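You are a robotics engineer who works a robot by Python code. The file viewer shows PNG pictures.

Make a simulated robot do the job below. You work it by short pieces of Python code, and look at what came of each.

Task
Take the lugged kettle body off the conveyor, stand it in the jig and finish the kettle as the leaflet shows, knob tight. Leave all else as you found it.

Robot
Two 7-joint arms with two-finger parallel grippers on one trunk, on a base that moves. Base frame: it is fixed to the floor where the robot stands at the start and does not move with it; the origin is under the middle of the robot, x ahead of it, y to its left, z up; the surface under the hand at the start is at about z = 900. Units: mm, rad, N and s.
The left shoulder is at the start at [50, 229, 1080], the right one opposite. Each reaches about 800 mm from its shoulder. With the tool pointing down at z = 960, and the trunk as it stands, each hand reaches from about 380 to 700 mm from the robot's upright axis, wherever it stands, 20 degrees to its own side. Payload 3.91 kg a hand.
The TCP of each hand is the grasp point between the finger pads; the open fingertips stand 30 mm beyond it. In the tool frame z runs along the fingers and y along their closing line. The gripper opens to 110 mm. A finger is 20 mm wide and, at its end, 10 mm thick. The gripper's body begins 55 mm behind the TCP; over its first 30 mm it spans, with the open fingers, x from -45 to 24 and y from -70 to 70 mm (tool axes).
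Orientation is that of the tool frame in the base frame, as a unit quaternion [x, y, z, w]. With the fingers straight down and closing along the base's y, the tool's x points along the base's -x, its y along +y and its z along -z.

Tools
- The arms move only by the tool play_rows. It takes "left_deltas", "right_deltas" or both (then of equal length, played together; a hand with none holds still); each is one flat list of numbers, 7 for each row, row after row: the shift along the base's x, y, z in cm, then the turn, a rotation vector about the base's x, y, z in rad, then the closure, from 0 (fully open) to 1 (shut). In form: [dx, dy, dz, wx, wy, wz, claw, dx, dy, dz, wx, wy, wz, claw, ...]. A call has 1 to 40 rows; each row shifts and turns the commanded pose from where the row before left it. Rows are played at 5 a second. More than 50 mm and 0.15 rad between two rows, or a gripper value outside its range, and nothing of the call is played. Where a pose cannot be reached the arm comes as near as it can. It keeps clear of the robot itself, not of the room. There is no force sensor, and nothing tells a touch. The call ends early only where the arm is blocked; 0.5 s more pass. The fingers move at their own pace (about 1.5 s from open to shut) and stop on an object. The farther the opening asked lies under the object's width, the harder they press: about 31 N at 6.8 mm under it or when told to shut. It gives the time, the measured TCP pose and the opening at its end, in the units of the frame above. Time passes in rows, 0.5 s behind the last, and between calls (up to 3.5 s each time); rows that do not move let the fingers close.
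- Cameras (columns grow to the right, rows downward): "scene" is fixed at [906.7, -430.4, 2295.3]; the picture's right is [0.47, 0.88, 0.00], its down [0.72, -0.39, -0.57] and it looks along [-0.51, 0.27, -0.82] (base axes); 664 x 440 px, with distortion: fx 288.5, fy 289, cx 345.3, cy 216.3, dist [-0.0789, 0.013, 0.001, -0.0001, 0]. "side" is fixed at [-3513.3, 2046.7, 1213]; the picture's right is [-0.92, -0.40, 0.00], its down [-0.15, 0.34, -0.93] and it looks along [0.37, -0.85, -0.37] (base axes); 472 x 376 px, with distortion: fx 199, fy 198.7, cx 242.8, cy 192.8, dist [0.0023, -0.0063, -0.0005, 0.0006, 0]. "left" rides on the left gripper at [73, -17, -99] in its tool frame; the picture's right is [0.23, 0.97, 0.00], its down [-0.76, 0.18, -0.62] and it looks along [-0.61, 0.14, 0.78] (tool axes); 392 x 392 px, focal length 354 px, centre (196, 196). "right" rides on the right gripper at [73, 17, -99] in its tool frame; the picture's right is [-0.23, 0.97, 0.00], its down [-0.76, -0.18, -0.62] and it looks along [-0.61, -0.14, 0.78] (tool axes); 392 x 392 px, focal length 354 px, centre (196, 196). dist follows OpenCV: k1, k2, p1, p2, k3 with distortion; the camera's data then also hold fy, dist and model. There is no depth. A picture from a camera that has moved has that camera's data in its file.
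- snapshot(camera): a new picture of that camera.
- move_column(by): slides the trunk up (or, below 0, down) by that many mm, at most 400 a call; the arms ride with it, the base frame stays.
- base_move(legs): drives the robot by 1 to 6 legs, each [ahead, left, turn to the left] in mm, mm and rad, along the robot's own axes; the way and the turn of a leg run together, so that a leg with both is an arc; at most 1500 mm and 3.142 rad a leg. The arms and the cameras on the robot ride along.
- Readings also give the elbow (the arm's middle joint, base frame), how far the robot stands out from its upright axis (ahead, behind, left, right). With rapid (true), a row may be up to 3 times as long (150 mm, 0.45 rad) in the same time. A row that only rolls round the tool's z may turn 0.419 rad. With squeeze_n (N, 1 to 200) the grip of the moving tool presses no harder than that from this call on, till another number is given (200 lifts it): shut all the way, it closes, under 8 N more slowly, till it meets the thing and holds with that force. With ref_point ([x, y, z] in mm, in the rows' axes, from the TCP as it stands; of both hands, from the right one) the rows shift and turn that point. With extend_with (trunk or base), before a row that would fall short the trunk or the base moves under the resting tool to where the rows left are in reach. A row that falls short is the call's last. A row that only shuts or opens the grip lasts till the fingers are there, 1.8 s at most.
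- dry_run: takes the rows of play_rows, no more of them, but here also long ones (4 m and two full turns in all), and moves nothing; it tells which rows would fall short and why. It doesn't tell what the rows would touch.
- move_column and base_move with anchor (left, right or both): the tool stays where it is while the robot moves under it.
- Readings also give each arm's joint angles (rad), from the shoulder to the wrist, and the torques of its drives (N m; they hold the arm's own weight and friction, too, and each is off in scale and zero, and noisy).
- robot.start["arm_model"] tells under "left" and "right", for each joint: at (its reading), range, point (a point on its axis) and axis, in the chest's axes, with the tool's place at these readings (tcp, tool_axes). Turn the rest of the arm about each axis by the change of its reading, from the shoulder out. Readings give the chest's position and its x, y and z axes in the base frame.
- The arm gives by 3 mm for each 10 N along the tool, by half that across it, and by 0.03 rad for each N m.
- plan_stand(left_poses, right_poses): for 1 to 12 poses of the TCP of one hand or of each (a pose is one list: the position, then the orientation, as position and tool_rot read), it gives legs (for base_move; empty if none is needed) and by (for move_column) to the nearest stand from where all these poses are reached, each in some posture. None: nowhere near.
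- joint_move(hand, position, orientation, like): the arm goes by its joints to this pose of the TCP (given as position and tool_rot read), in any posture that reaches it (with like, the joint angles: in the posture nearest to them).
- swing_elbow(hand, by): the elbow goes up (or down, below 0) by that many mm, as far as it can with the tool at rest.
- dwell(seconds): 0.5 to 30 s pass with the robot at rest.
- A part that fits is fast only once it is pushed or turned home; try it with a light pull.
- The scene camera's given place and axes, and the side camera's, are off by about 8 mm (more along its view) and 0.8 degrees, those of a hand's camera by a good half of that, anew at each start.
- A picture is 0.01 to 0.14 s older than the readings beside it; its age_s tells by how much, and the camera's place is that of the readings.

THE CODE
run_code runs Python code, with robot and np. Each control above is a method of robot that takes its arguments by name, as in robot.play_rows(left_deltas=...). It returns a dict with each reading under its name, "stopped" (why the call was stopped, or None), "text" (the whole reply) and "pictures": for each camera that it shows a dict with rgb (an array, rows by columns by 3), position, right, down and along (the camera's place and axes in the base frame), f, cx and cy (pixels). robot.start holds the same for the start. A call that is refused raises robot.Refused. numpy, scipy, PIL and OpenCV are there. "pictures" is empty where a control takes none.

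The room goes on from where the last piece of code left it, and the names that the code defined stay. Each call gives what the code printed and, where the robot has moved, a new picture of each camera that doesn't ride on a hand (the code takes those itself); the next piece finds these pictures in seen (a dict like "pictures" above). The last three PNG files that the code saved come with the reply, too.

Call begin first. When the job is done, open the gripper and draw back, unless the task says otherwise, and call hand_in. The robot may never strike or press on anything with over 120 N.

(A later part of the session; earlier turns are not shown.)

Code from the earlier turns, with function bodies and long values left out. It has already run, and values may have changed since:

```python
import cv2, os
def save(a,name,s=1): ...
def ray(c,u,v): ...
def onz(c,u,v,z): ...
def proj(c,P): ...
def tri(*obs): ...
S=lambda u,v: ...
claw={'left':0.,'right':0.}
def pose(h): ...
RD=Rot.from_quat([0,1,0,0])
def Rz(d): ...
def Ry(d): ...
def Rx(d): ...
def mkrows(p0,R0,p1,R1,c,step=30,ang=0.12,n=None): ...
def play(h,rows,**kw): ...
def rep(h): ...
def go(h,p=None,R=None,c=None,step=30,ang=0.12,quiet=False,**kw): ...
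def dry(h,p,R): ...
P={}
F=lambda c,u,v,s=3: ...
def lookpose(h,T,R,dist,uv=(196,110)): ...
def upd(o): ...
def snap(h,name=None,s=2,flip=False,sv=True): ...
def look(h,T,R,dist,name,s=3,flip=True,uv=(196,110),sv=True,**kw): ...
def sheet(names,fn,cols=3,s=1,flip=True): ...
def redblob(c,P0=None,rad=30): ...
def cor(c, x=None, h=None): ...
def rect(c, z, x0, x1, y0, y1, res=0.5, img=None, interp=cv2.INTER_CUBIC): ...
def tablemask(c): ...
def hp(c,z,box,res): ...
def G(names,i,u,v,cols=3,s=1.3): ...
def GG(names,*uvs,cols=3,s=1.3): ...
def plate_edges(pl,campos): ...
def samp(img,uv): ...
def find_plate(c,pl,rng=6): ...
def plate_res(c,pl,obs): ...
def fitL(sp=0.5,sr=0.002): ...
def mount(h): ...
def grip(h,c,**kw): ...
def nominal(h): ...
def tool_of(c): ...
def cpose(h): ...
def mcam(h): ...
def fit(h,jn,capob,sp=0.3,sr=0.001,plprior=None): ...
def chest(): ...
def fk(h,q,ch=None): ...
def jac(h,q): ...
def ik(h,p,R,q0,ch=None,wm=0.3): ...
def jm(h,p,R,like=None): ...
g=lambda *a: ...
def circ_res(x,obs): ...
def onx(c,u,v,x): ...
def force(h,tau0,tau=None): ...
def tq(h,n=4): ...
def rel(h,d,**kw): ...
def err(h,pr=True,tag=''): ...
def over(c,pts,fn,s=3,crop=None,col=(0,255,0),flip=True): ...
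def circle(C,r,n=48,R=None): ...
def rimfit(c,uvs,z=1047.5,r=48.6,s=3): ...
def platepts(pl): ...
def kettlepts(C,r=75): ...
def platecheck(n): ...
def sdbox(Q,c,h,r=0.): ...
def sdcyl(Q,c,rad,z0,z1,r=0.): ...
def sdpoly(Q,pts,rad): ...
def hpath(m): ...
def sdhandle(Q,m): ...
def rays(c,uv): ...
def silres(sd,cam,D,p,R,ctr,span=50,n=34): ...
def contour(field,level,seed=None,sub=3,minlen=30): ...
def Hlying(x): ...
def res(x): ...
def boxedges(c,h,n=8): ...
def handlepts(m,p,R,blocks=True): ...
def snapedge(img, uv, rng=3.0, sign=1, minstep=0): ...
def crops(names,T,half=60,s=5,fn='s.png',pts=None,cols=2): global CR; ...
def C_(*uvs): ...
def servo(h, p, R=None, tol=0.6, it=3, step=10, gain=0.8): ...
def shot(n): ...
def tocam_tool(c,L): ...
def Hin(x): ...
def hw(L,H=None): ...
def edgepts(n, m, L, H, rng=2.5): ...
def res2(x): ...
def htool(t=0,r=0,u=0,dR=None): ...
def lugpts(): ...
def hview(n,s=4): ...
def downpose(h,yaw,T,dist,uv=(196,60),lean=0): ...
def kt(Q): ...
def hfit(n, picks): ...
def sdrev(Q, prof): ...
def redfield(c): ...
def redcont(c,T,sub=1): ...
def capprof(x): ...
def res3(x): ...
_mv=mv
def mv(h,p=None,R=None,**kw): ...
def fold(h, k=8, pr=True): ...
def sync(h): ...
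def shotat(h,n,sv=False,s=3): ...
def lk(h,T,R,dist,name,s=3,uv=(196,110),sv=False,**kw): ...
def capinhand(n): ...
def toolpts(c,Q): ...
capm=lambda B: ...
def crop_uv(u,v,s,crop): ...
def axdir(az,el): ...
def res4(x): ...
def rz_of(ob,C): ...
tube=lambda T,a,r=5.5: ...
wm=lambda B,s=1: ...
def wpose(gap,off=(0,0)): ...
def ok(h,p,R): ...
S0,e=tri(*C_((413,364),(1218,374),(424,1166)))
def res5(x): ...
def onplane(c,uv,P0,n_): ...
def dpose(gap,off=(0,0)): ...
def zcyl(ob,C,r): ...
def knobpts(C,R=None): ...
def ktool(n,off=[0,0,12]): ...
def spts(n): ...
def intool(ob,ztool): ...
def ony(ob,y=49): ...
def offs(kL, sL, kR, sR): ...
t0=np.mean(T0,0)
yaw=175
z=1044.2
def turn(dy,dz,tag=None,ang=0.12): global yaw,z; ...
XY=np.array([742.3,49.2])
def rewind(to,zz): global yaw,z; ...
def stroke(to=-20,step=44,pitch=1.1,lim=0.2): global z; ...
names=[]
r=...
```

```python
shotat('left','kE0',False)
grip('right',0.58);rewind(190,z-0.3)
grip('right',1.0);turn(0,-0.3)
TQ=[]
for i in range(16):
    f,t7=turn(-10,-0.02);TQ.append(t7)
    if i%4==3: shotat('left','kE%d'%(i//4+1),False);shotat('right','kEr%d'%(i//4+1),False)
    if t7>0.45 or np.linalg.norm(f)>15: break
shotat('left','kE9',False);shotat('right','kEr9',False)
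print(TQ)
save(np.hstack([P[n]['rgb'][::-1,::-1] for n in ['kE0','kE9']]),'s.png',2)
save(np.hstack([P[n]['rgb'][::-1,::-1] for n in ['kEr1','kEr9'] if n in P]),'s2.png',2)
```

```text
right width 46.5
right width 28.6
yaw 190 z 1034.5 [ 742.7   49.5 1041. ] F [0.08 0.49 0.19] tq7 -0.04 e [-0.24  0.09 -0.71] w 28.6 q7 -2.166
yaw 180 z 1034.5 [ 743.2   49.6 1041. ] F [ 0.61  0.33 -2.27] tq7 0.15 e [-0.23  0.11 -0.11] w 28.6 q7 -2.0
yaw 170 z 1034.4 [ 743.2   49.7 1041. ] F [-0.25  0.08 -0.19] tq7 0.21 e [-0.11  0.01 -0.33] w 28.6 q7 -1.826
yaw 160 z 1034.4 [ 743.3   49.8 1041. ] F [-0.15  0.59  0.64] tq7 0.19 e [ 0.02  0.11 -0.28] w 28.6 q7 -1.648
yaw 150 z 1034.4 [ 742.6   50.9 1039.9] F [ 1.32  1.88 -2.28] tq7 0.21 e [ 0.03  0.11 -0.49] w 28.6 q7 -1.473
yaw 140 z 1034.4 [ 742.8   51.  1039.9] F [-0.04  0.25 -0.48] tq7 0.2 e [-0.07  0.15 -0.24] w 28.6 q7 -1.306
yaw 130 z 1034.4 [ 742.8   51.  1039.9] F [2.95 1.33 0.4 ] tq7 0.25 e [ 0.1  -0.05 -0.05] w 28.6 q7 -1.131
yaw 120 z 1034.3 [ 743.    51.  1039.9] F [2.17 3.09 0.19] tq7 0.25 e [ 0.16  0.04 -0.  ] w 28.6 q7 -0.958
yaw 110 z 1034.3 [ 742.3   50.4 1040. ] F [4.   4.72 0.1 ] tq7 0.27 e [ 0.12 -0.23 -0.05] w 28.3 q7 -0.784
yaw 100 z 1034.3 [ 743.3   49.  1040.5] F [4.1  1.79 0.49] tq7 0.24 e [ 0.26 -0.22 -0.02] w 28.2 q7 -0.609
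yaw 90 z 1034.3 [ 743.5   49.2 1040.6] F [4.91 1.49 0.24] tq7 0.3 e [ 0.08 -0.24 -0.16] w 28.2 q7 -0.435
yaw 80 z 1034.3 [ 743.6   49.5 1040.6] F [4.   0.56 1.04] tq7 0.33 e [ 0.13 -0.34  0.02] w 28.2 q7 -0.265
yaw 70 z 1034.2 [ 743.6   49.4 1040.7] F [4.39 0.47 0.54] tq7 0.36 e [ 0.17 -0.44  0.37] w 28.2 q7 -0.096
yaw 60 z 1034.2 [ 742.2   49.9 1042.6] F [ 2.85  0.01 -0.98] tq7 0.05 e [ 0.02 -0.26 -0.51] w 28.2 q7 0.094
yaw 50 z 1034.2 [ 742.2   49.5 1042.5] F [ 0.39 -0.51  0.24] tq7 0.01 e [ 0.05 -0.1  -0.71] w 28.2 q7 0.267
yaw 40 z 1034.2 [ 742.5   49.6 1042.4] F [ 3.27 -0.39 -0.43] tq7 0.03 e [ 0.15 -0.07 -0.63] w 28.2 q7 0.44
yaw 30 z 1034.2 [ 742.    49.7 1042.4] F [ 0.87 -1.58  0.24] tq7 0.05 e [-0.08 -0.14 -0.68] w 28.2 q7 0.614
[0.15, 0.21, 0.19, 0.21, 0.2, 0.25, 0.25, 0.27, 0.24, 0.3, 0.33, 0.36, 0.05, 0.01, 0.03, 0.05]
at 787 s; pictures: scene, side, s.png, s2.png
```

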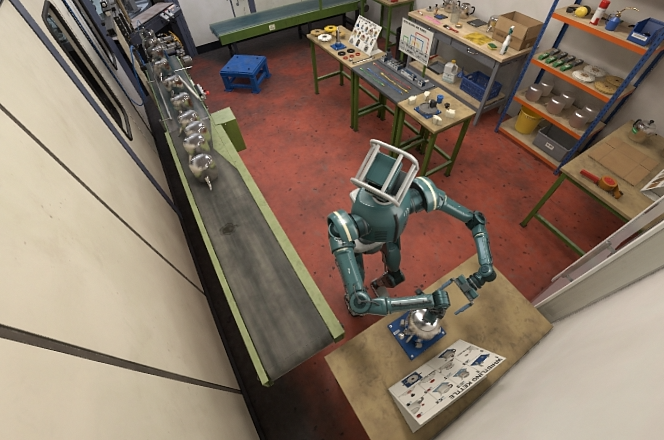

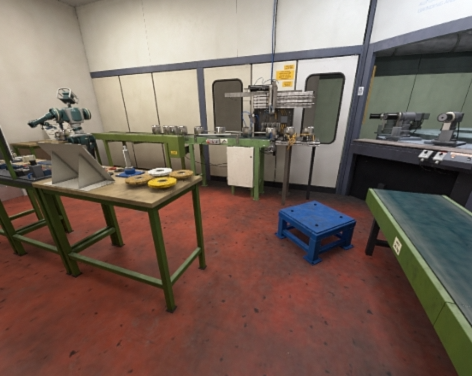

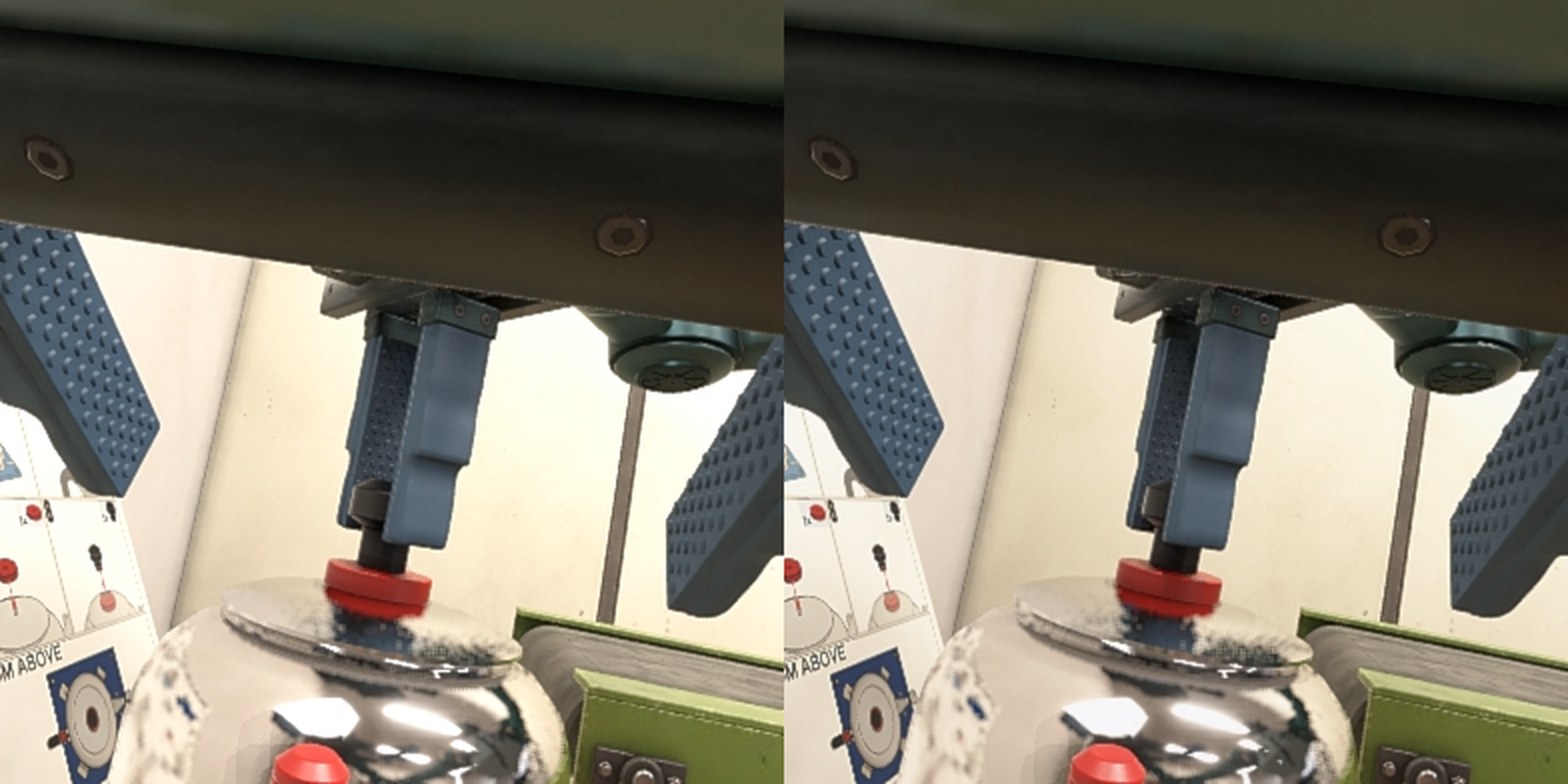

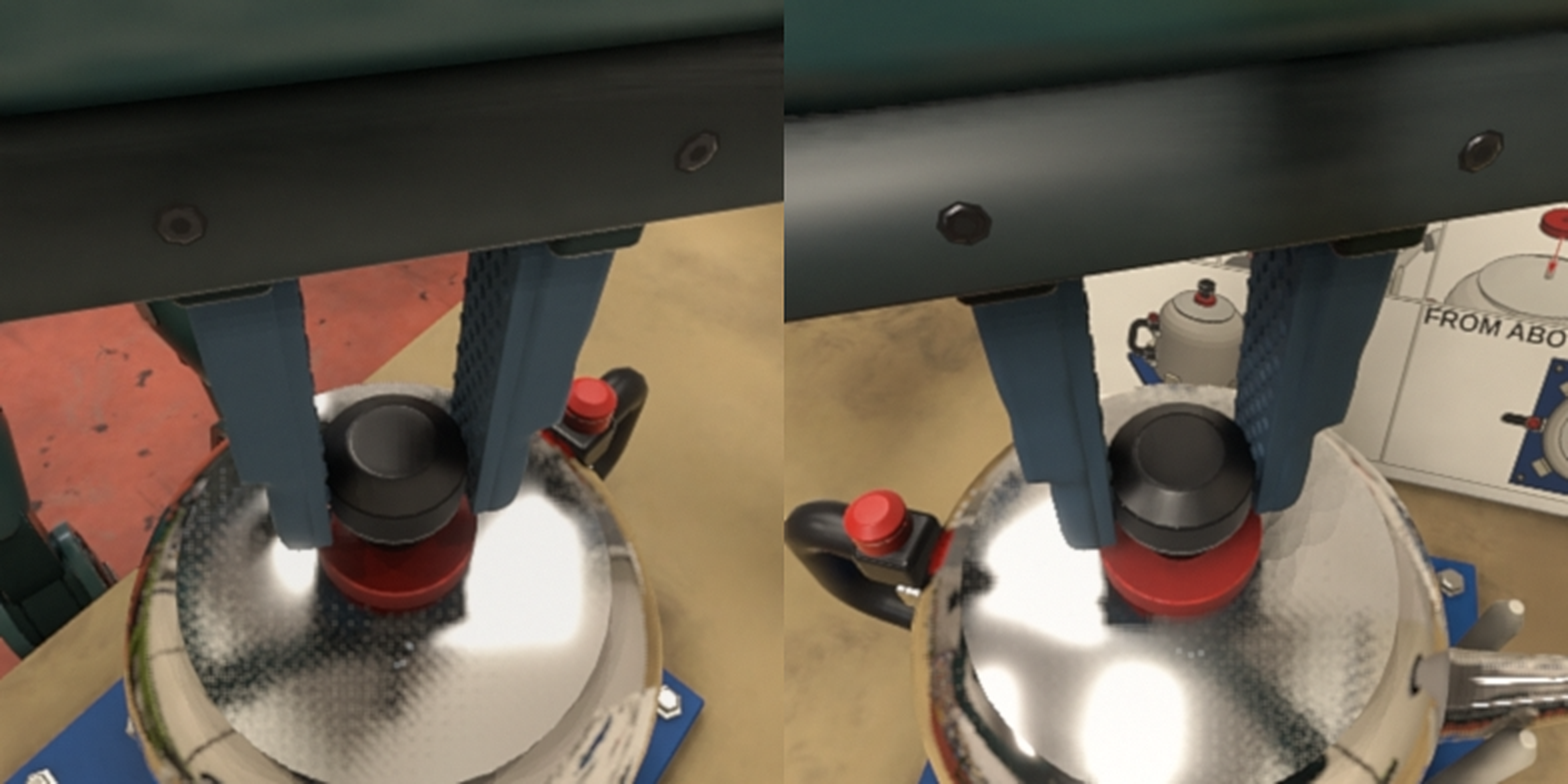

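```python
def cr(n,box,s): 
    a=P[n]['rgb'][::-1,::-1][box[1]:box[3],box[0]:box[2]];return cv2.resize(a,None,fx=s,fy=s,interpolation=cv2.INTER_CUBIC)
box=(100,230,290,360)
ims=[cr(n,box,5) for n in ['kl1','kE0','kE1','kE2','kE3','kE9']]
save(np.vstack([np.hstack(ims[i:i+2]) for i in (0,2,4)]),'s.png')
ims=[cr(n,(50,170,392,392),2.8) for n in ['kEr1','kEr2','kEr3','kEr9']]
save(np.vstack([np.hstack(ims[i:i+2]) for i in (0,2)]),'s2.png')
```

```text
at 787 s; pictures: s.png, s2.png
```

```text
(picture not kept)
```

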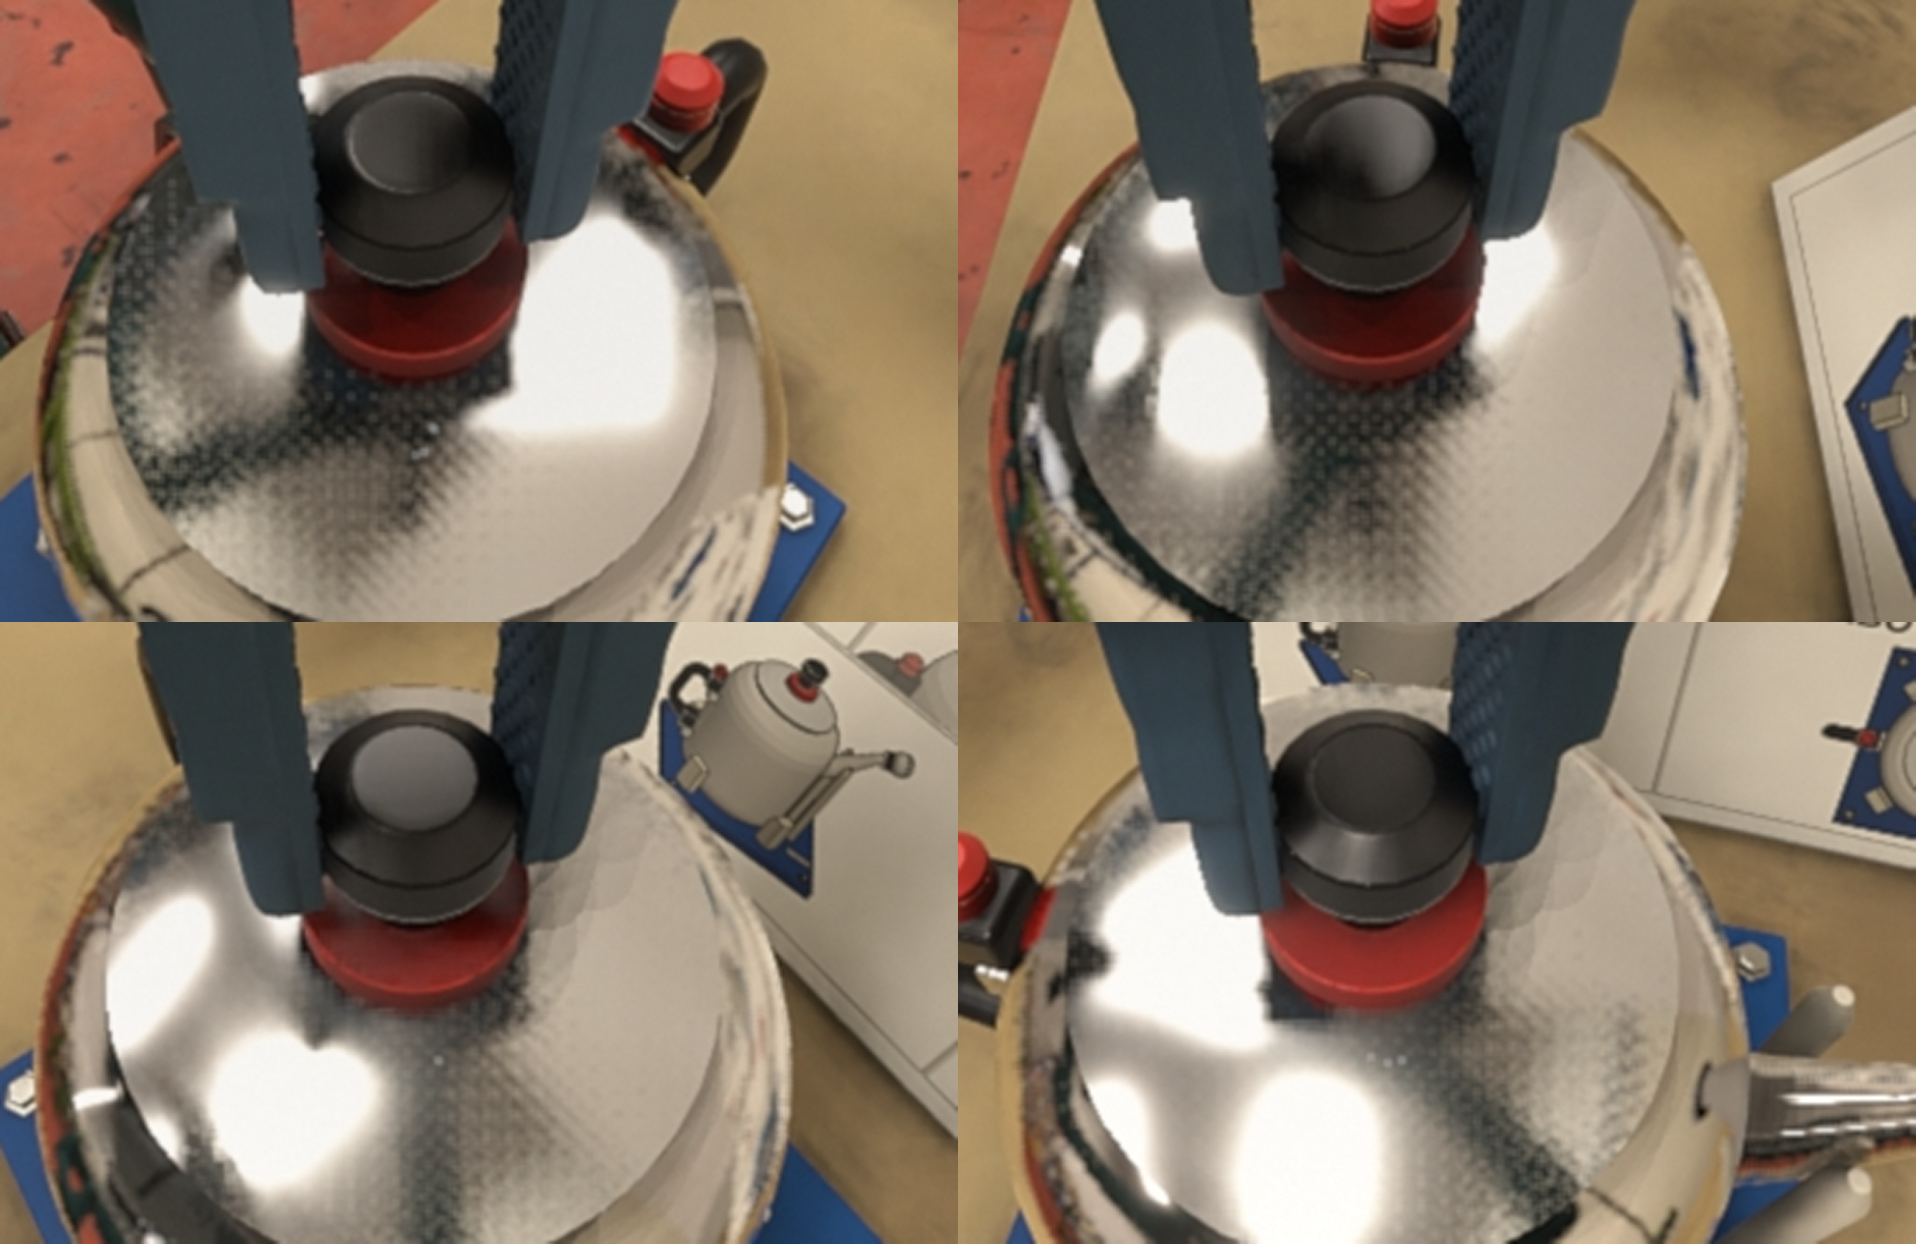

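```python
for dz in [1,1,1.5]:
    turn(0,dz)
shotat('left','kF1',False)
ims=[cr(n,box,5) for n in ['kE3','kE9','kF1','kE0']]
save(np.vstack([np.hstack(ims[i:i+2]) for i in (0,2)]),'s.png')
```

```text
yaw 30 z 1035.2 [ 742.    49.9 1042.9] F [ 1.08 -1.18 -1.38] tq7 -0.02 e [ 0.06 -0.22 -0.57] w 28.2 q7 0.614
yaw 30 z 1036.2 [ 741.8   50.4 1042.4] F [ 1.02 -0.11 -1.5 ] tq7 -0.05 e [ 0.17 -0.19 -0.57] w 28.2 q7 0.614
yaw 30 z 1037.7 [ 742.3   49.8 1044.5] F [ 0.75 -0.19 -0.92] tq7 -0.02 e [ 0.17 -0.19 -0.57] w 28.2 q7 0.614
at 788 s; pictures: scene, side, s.png
```

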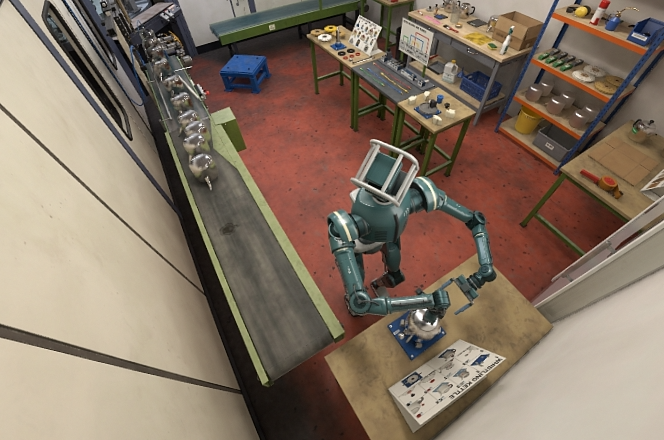

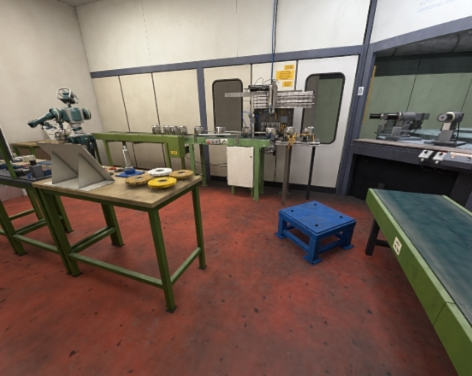

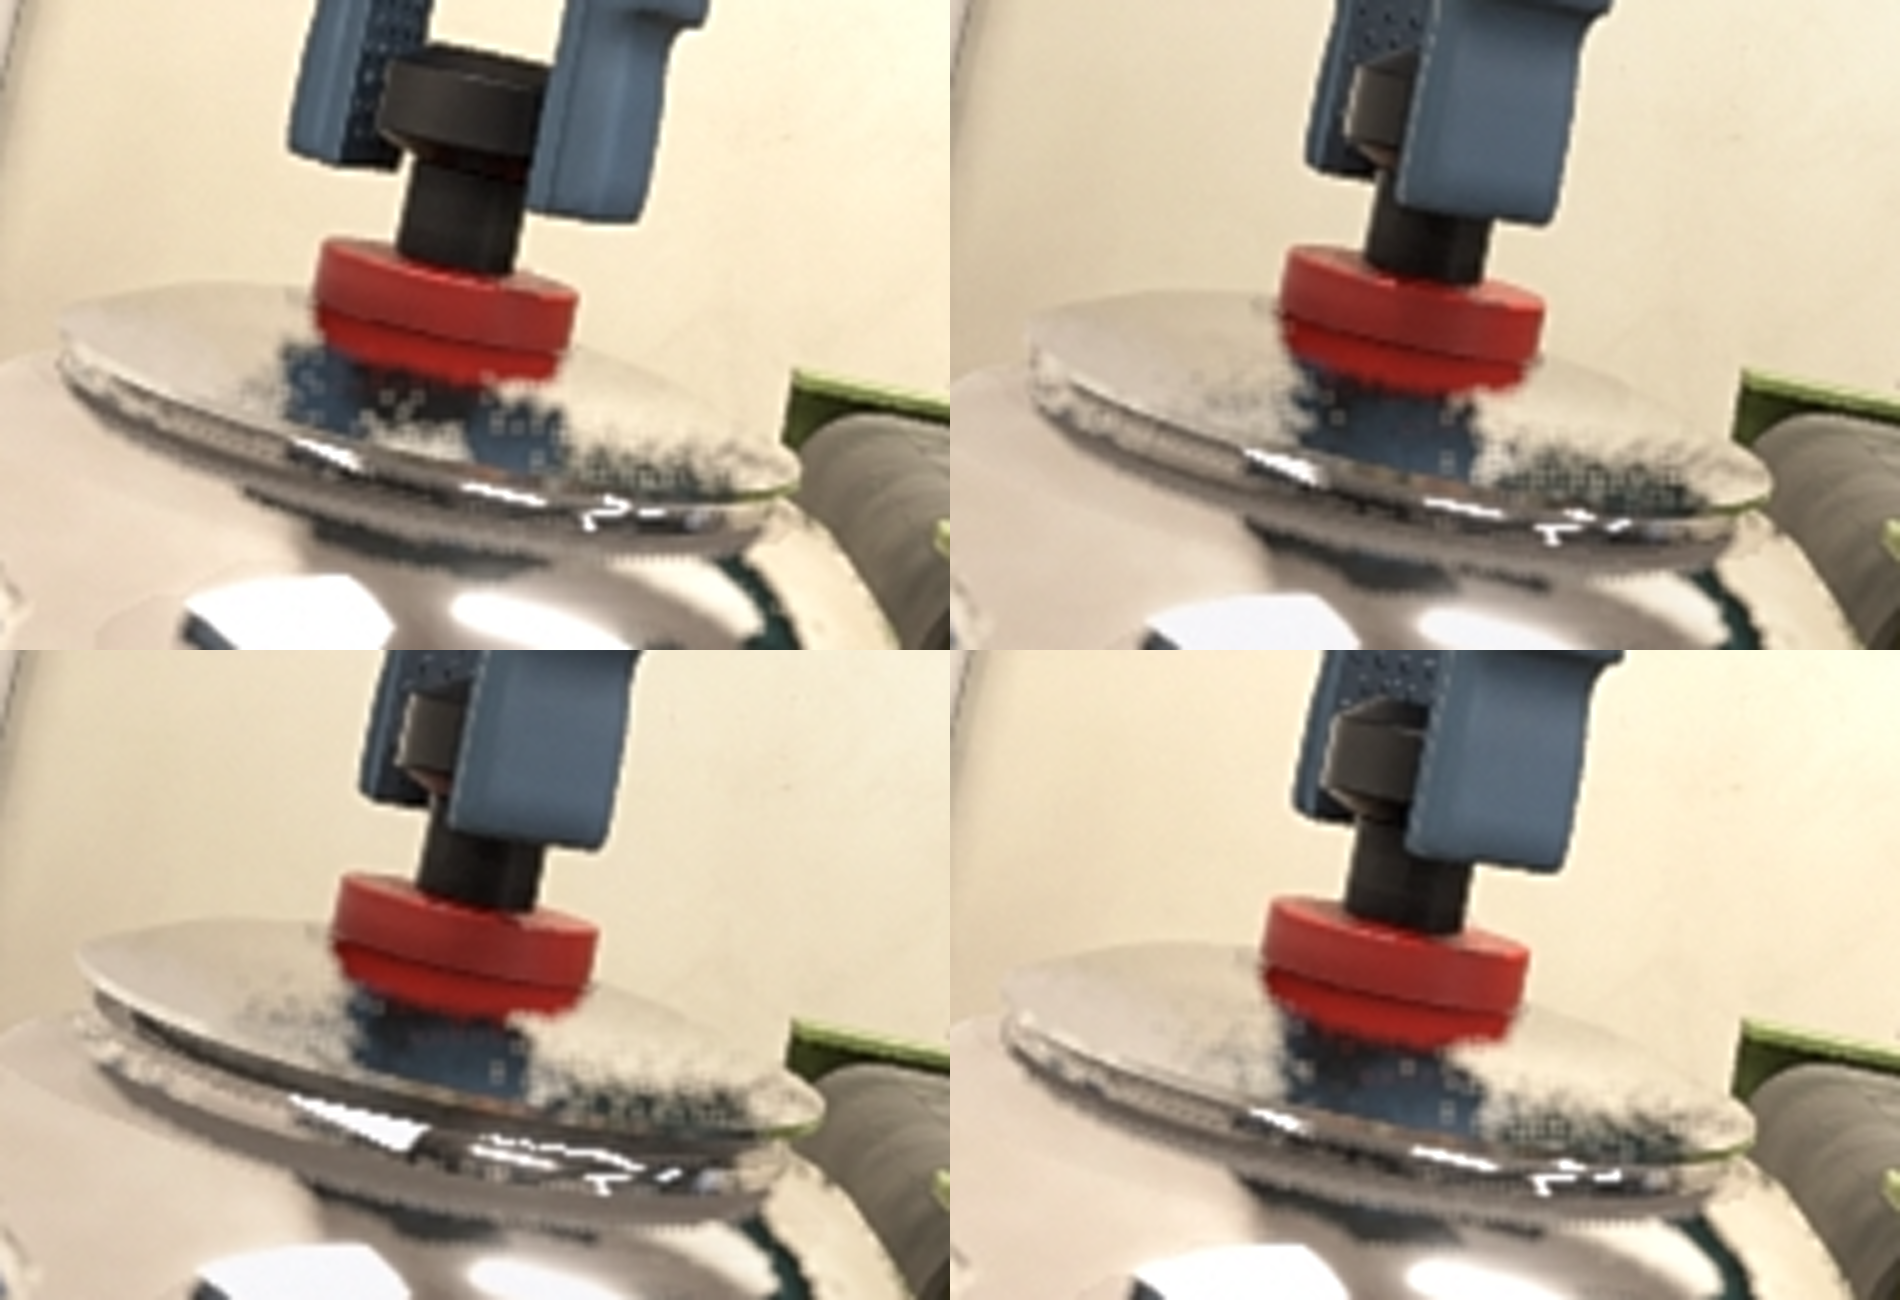

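```python
for i in range(14):
    f,t7=turn(0,-1.5 if i<2 else -1.0)
    if i in (3,6): shotat('left','kG%d'%i,False)
    if f[2]>20: break
shotat('left','kG9',False)
ims=[cr(n,box,5) for n in ['kG3','kG6' if 'kG6' in P else 'kG3','kG9','kE0']]
save(np.vstack([np.hstack(ims[i:i+2]) for i in (0,2)]),'s.png')
```

```text
yaw 30 z 1036.2 [ 743.    47.9 1042.3] F [ 0.57  0.53 -0.24] tq7 -0.01 e [ 0.2  -0.3  -0.57] w 28.2 q7 0.614
yaw 30 z 1034.7 [ 741.4   49.3 1042.1] F [ 0.68  0.23 -0.08] tq7 -0.09 e [ 0.17 -0.19 -0.68] w 28.2 q7 0.614
yaw 30 z 1033.7 [ 742.4   49.  1040.2] F [1.55 0.18 0.41] tq7 -0.07 e [ 0.14 -0.08 -0.57] w 28.2 q7 0.613
yaw 30 z 1032.7 [ 742.5   49.  1040.1] F [ 0.45 -0.48  2.08] tq7 -0.07 e [ 0.14 -0.08 -0.57] w 28.2 q7 0.611
yaw 30 z 1031.7 [ 742.5   49.1 1040. ] F [ 0.67 -0.68  4.63] tq7 -0.05 e [ 0.    0.   -0.68] w 28.2 q7 0.609
yaw 30 z 1030.7 [ 742.1   49.4 1039.8] F [ 1.21 -1.29  5.6 ] tq7 -0.04 e [ 0.    0.   -0.68] w 28.2 q7 0.607
yaw 30 z 1029.7 [ 742.1   49.4 1039.8] F [ 2.   -1.61  6.44] tq7 0.08 e [ 0.14 -0.08 -0.68] w 28.2 q7 0.607
yaw 30 z 1028.7 [ 742.    49.5 1039.8] F [ 1.48 -2.39 10.4 ] tq7 0.02 e [ 0.14 -0.08 -0.68] w 28.2 q7 0.607
yaw 30 z 1027.7 [ 742.    49.5 1039.8] F [ 1.33 -2.83 12.03] tq7 -0.02 e [ 0.14 -0.08 -0.68] w 28.2 q7 0.607
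yaw 30 z 1026.7 [ 742.    49.5 1039.8] F [ 1.09 -3.1  13.84] tq7 -0.01 e [ 0.14 -0.08 -0.68] w 28.2 q7 0.607
yaw 30 z 1025.7 [ 742.    49.5 1039.7] F [ 0.76 -2.47 16.07] tq7 0.05 e [ 0.17 -0.19 -0.68] w 28.2 q7 0.613
yaw 30 z 1024.7 [ 742.    49.5 1039.7] F [ 0.91 -2.79 17.36] tq7 -0.02 e [ 0.23 -0.41 -0.57] w 28.2 q7 0.613
yaw 30 z 1023.7 [ 741.9   49.6 1039.7] F [ 0.53 -3.18 19.29] tq7 0.0 e [ 0.23 -0.41 -0.57] w 28.2 q7 0.613
yaw 30 z 1022.7 [ 741.9   49.6 1039.7] F [ 0.42 -3.65 20.77] tq7 0.0 e [ 0.23 -0.41 -0.57] w 28.2 q7 0.613
at 793 s; pictures: scene, side, s.png
```

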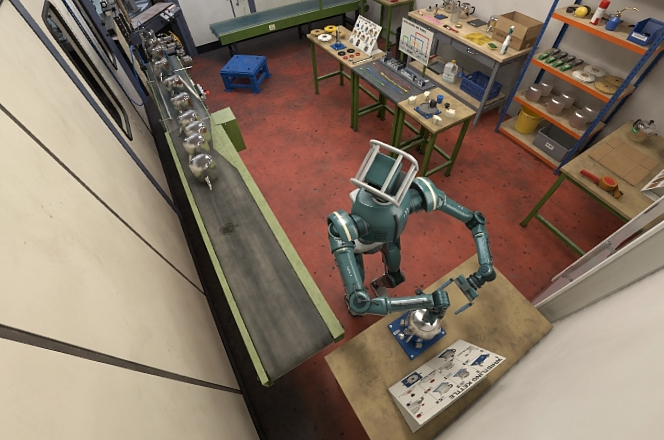

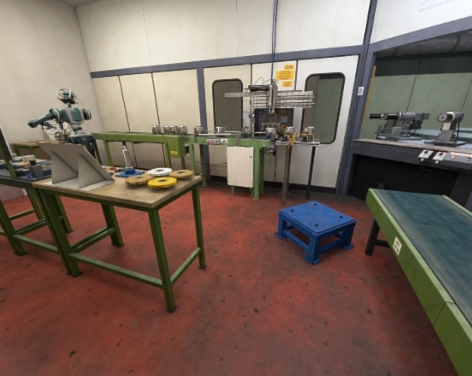

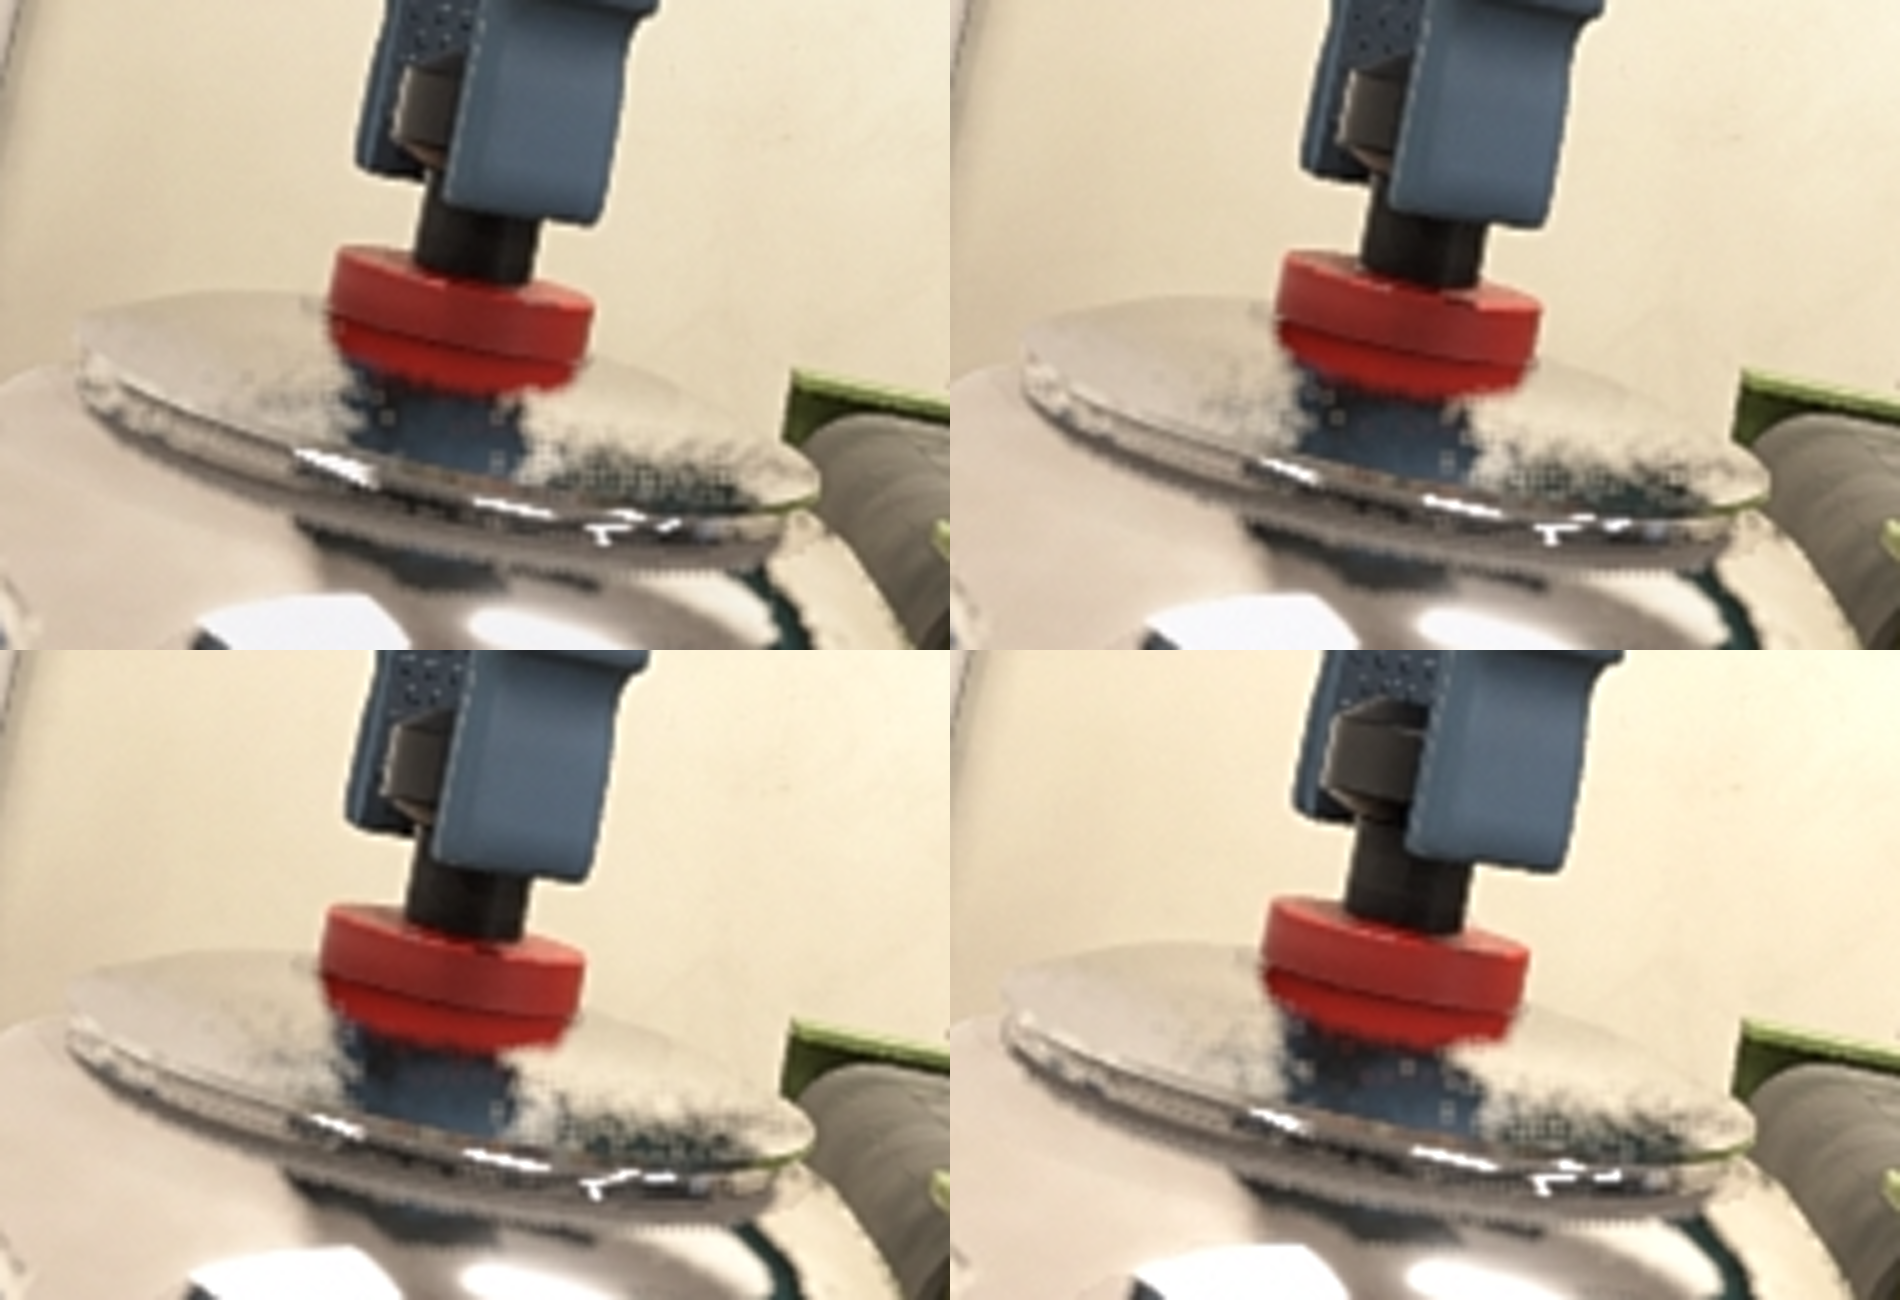

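```python
turn(0,5);turn(0,4)
for i in range(7):
    f,t7=turn(0,1.0)
    if f[2]<-3.8: break
shotat('left','kH',False)
turn(0,-2.0)
shotat('left','kH2',False)
ims=[cr(n,box,5) for n in ['kG9','kH','kH2','kE0']]
save(np.vstack([np.hstack(ims[i:i+2]) for i in (0,2)]),'s.png')
```

```text
yaw 30 z 1027.7 [ 741.9   49.6 1039.7] F [ 1.67 -1.79 10.68] tq7 0.05 e [ 0.23 -0.41 -0.57] w 28.2 q7 0.614
yaw 30 z 1031.7 [ 741.9   49.6 1039.8] F [ 1.5  -0.72  3.87] tq7 0.03 e [ 0.23 -0.41 -0.57] w 28.2 q7 0.618
yaw 30 z 1032.7 [ 741.9   49.6 1039.8] F [ 2.76 -0.02  1.41] tq7 0.01 e [ 0.23 -0.41 -0.57] w 28.2 q7 0.618
yaw 30 z 1033.7 [ 741.9   49.7 1039.8] F [ 2.05  0.32 -0.08] tq7 -0.08 e [ 0.23 -0.41 -0.68] w 28.2 q7 0.618
yaw 30 z 1034.7 [ 741.9   49.7 1039.8] F [ 1.52 -0.02  0.21] tq7 -0.08 e [ 0.09 -0.33 -0.45] w 28.2 q7 0.618
yaw 30 z 1035.7 [ 743.1   49.3 1042.9] F [ 0.43 -0.34 -0.98] tq7 -0.01 e [ 0.06 -0.22 -0.45] w 28.2 q7 0.616
yaw 30 z 1036.7 [ 742.4   49.1 1042.3] F [ 0.92  0.01 -1.2 ] tq7 -0.06 e [ 0.06 -0.22 -0.45] w 28.2 q7 0.616
yaw 30 z 1037.7 [ 742.9   48.7 1043.3] F [ 0.86 -0.06 -1.33] tq7 -0.03 e [ 0.06 -0.22 -0.45] w 28.2 q7 0.616
yaw 30 z 1038.7 [ 741.8   49.5 1044.9] F [ 1.89 -0.55 -1.04] tq7 0.02 e [-0.02 -0.36 -0.57] w 28.2 q7 0.62
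yaw 30 z 1036.7 [ 742.    49.4 1044.6] F [ 1.2  -0.76  0.94] tq7 -0.02 e [ 0.06 -0.22 -0.45] w 28.2 q7 0.616
at 798 s; pictures: scene, side, s.png
```

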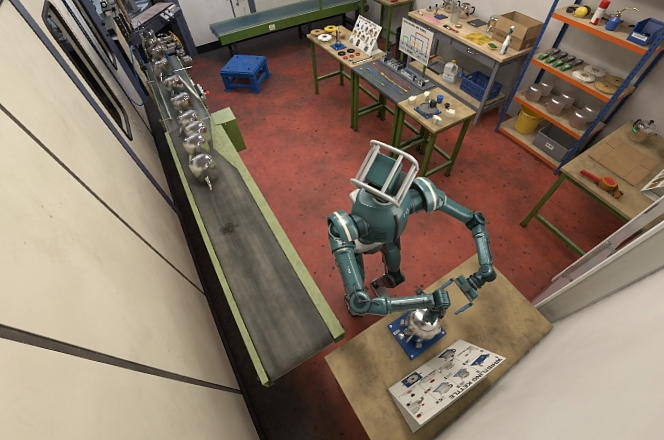

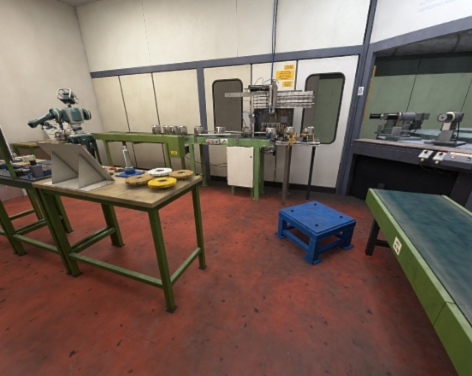

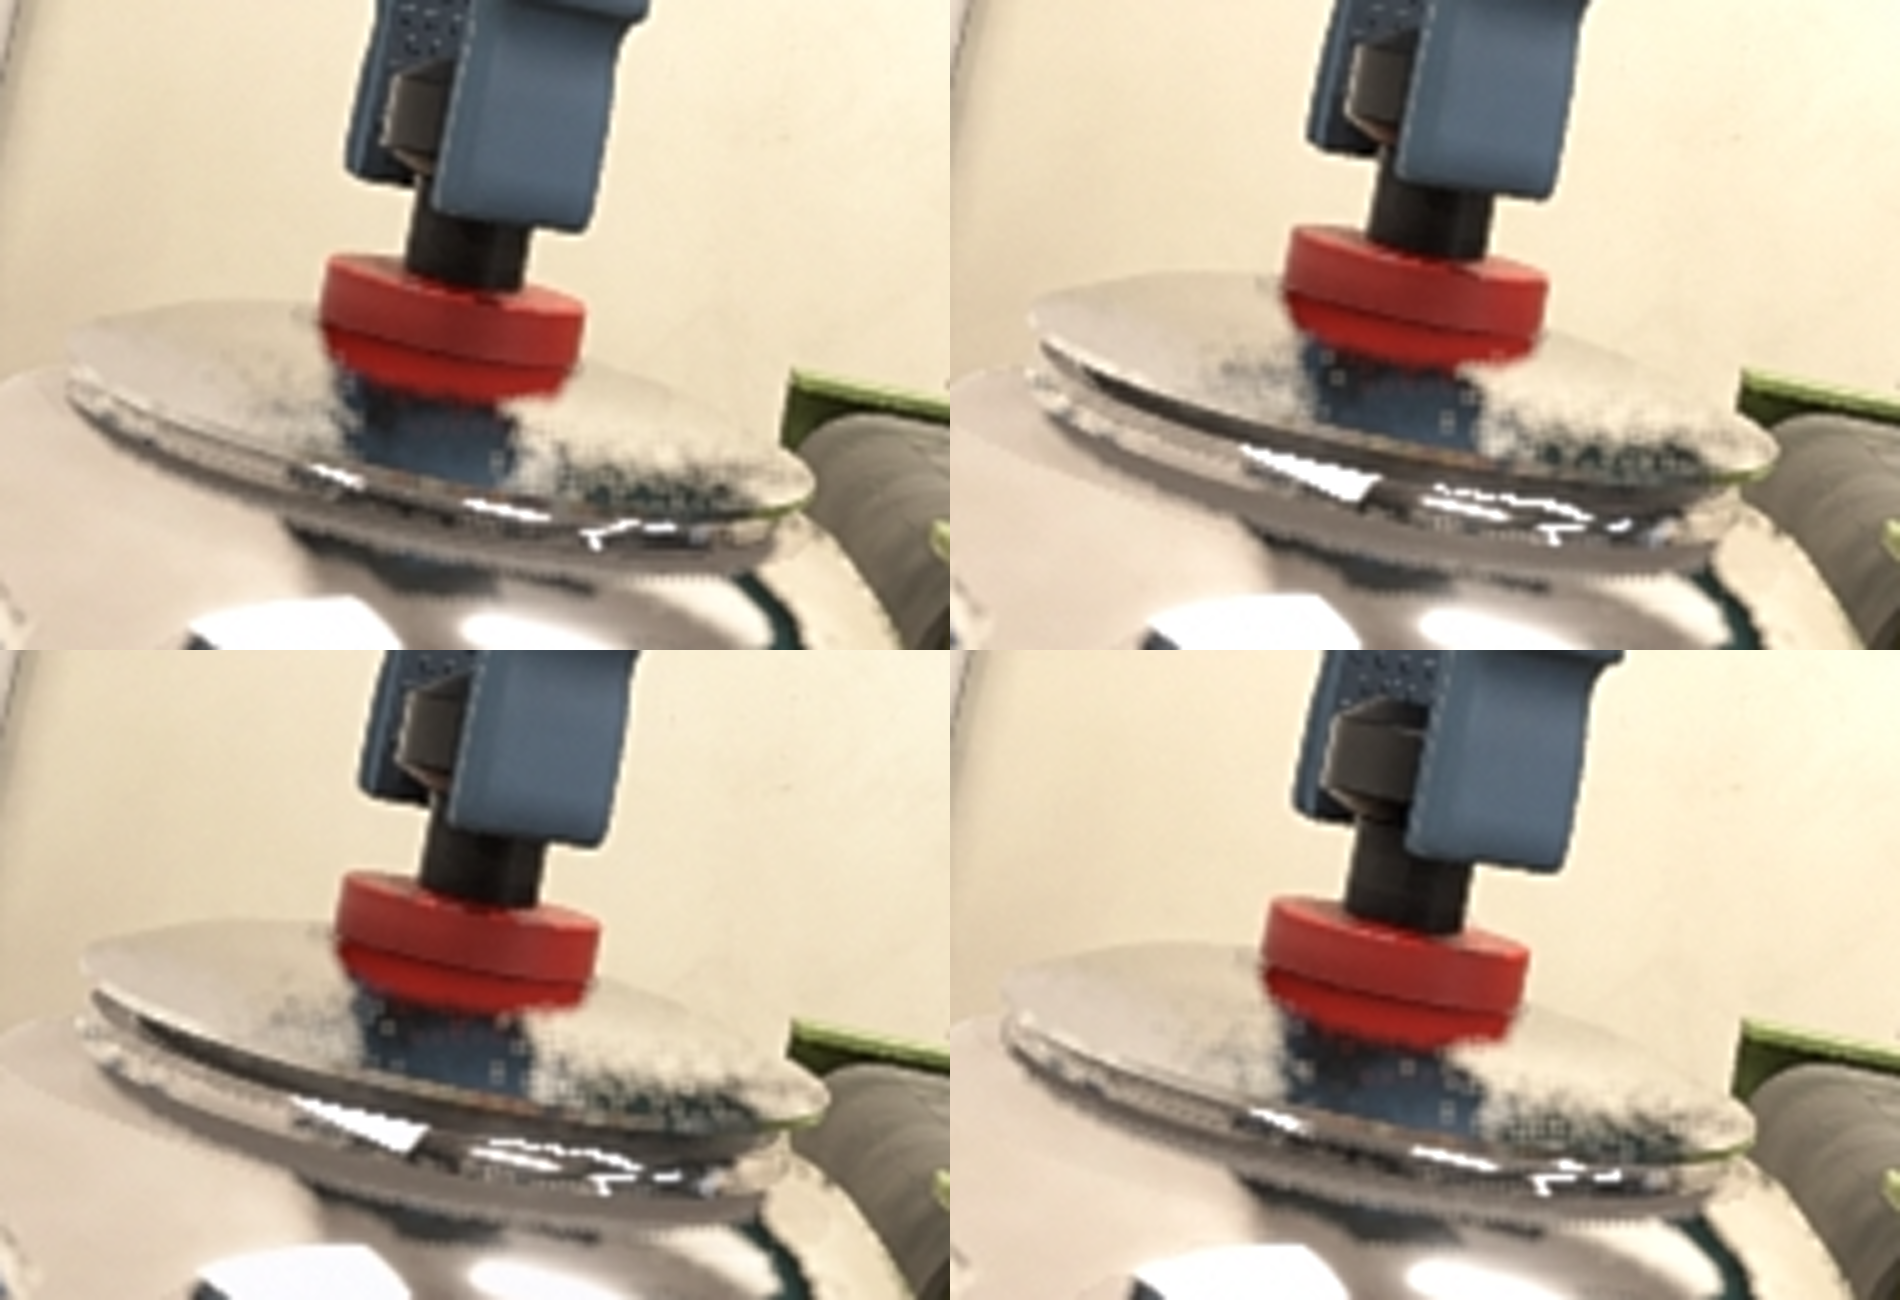

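```python
turn(0,8);turn(0,10);turn(0,12)
shotat('left','kI',False);shotat('right','kIr',False)
save(cr('kI',(60,160,330,392),5),'s.png');save(P['kIr']['rgb'][::-1,::-1],'s2.png',3)
```

```text
yaw 30 z 1044.7 [ 742.9   49.6 1050.1] F [ 0.01 -0.44 -0.31] tq7 -0.04 e [ 0.06 -0.22 -0.45] w 28.2 q7 0.618
yaw 30 z 1054.7 [ 742.    49.8 1061.3] F [-0.03 -0.37  0.24] tq7 -0.05 e [ 0.06 -0.22 -0.45] w 28.2 q7 0.621
yaw 30 z 1066.7 [ 742.    50.4 1073.9] F [ 0.7   0.09 -1.07] tq7 -0.04 e [ 0.06 -0.22 -0.45] w 28.2 q7 0.621
at 800 s; pictures: scene, side, s.png, s2.png
```

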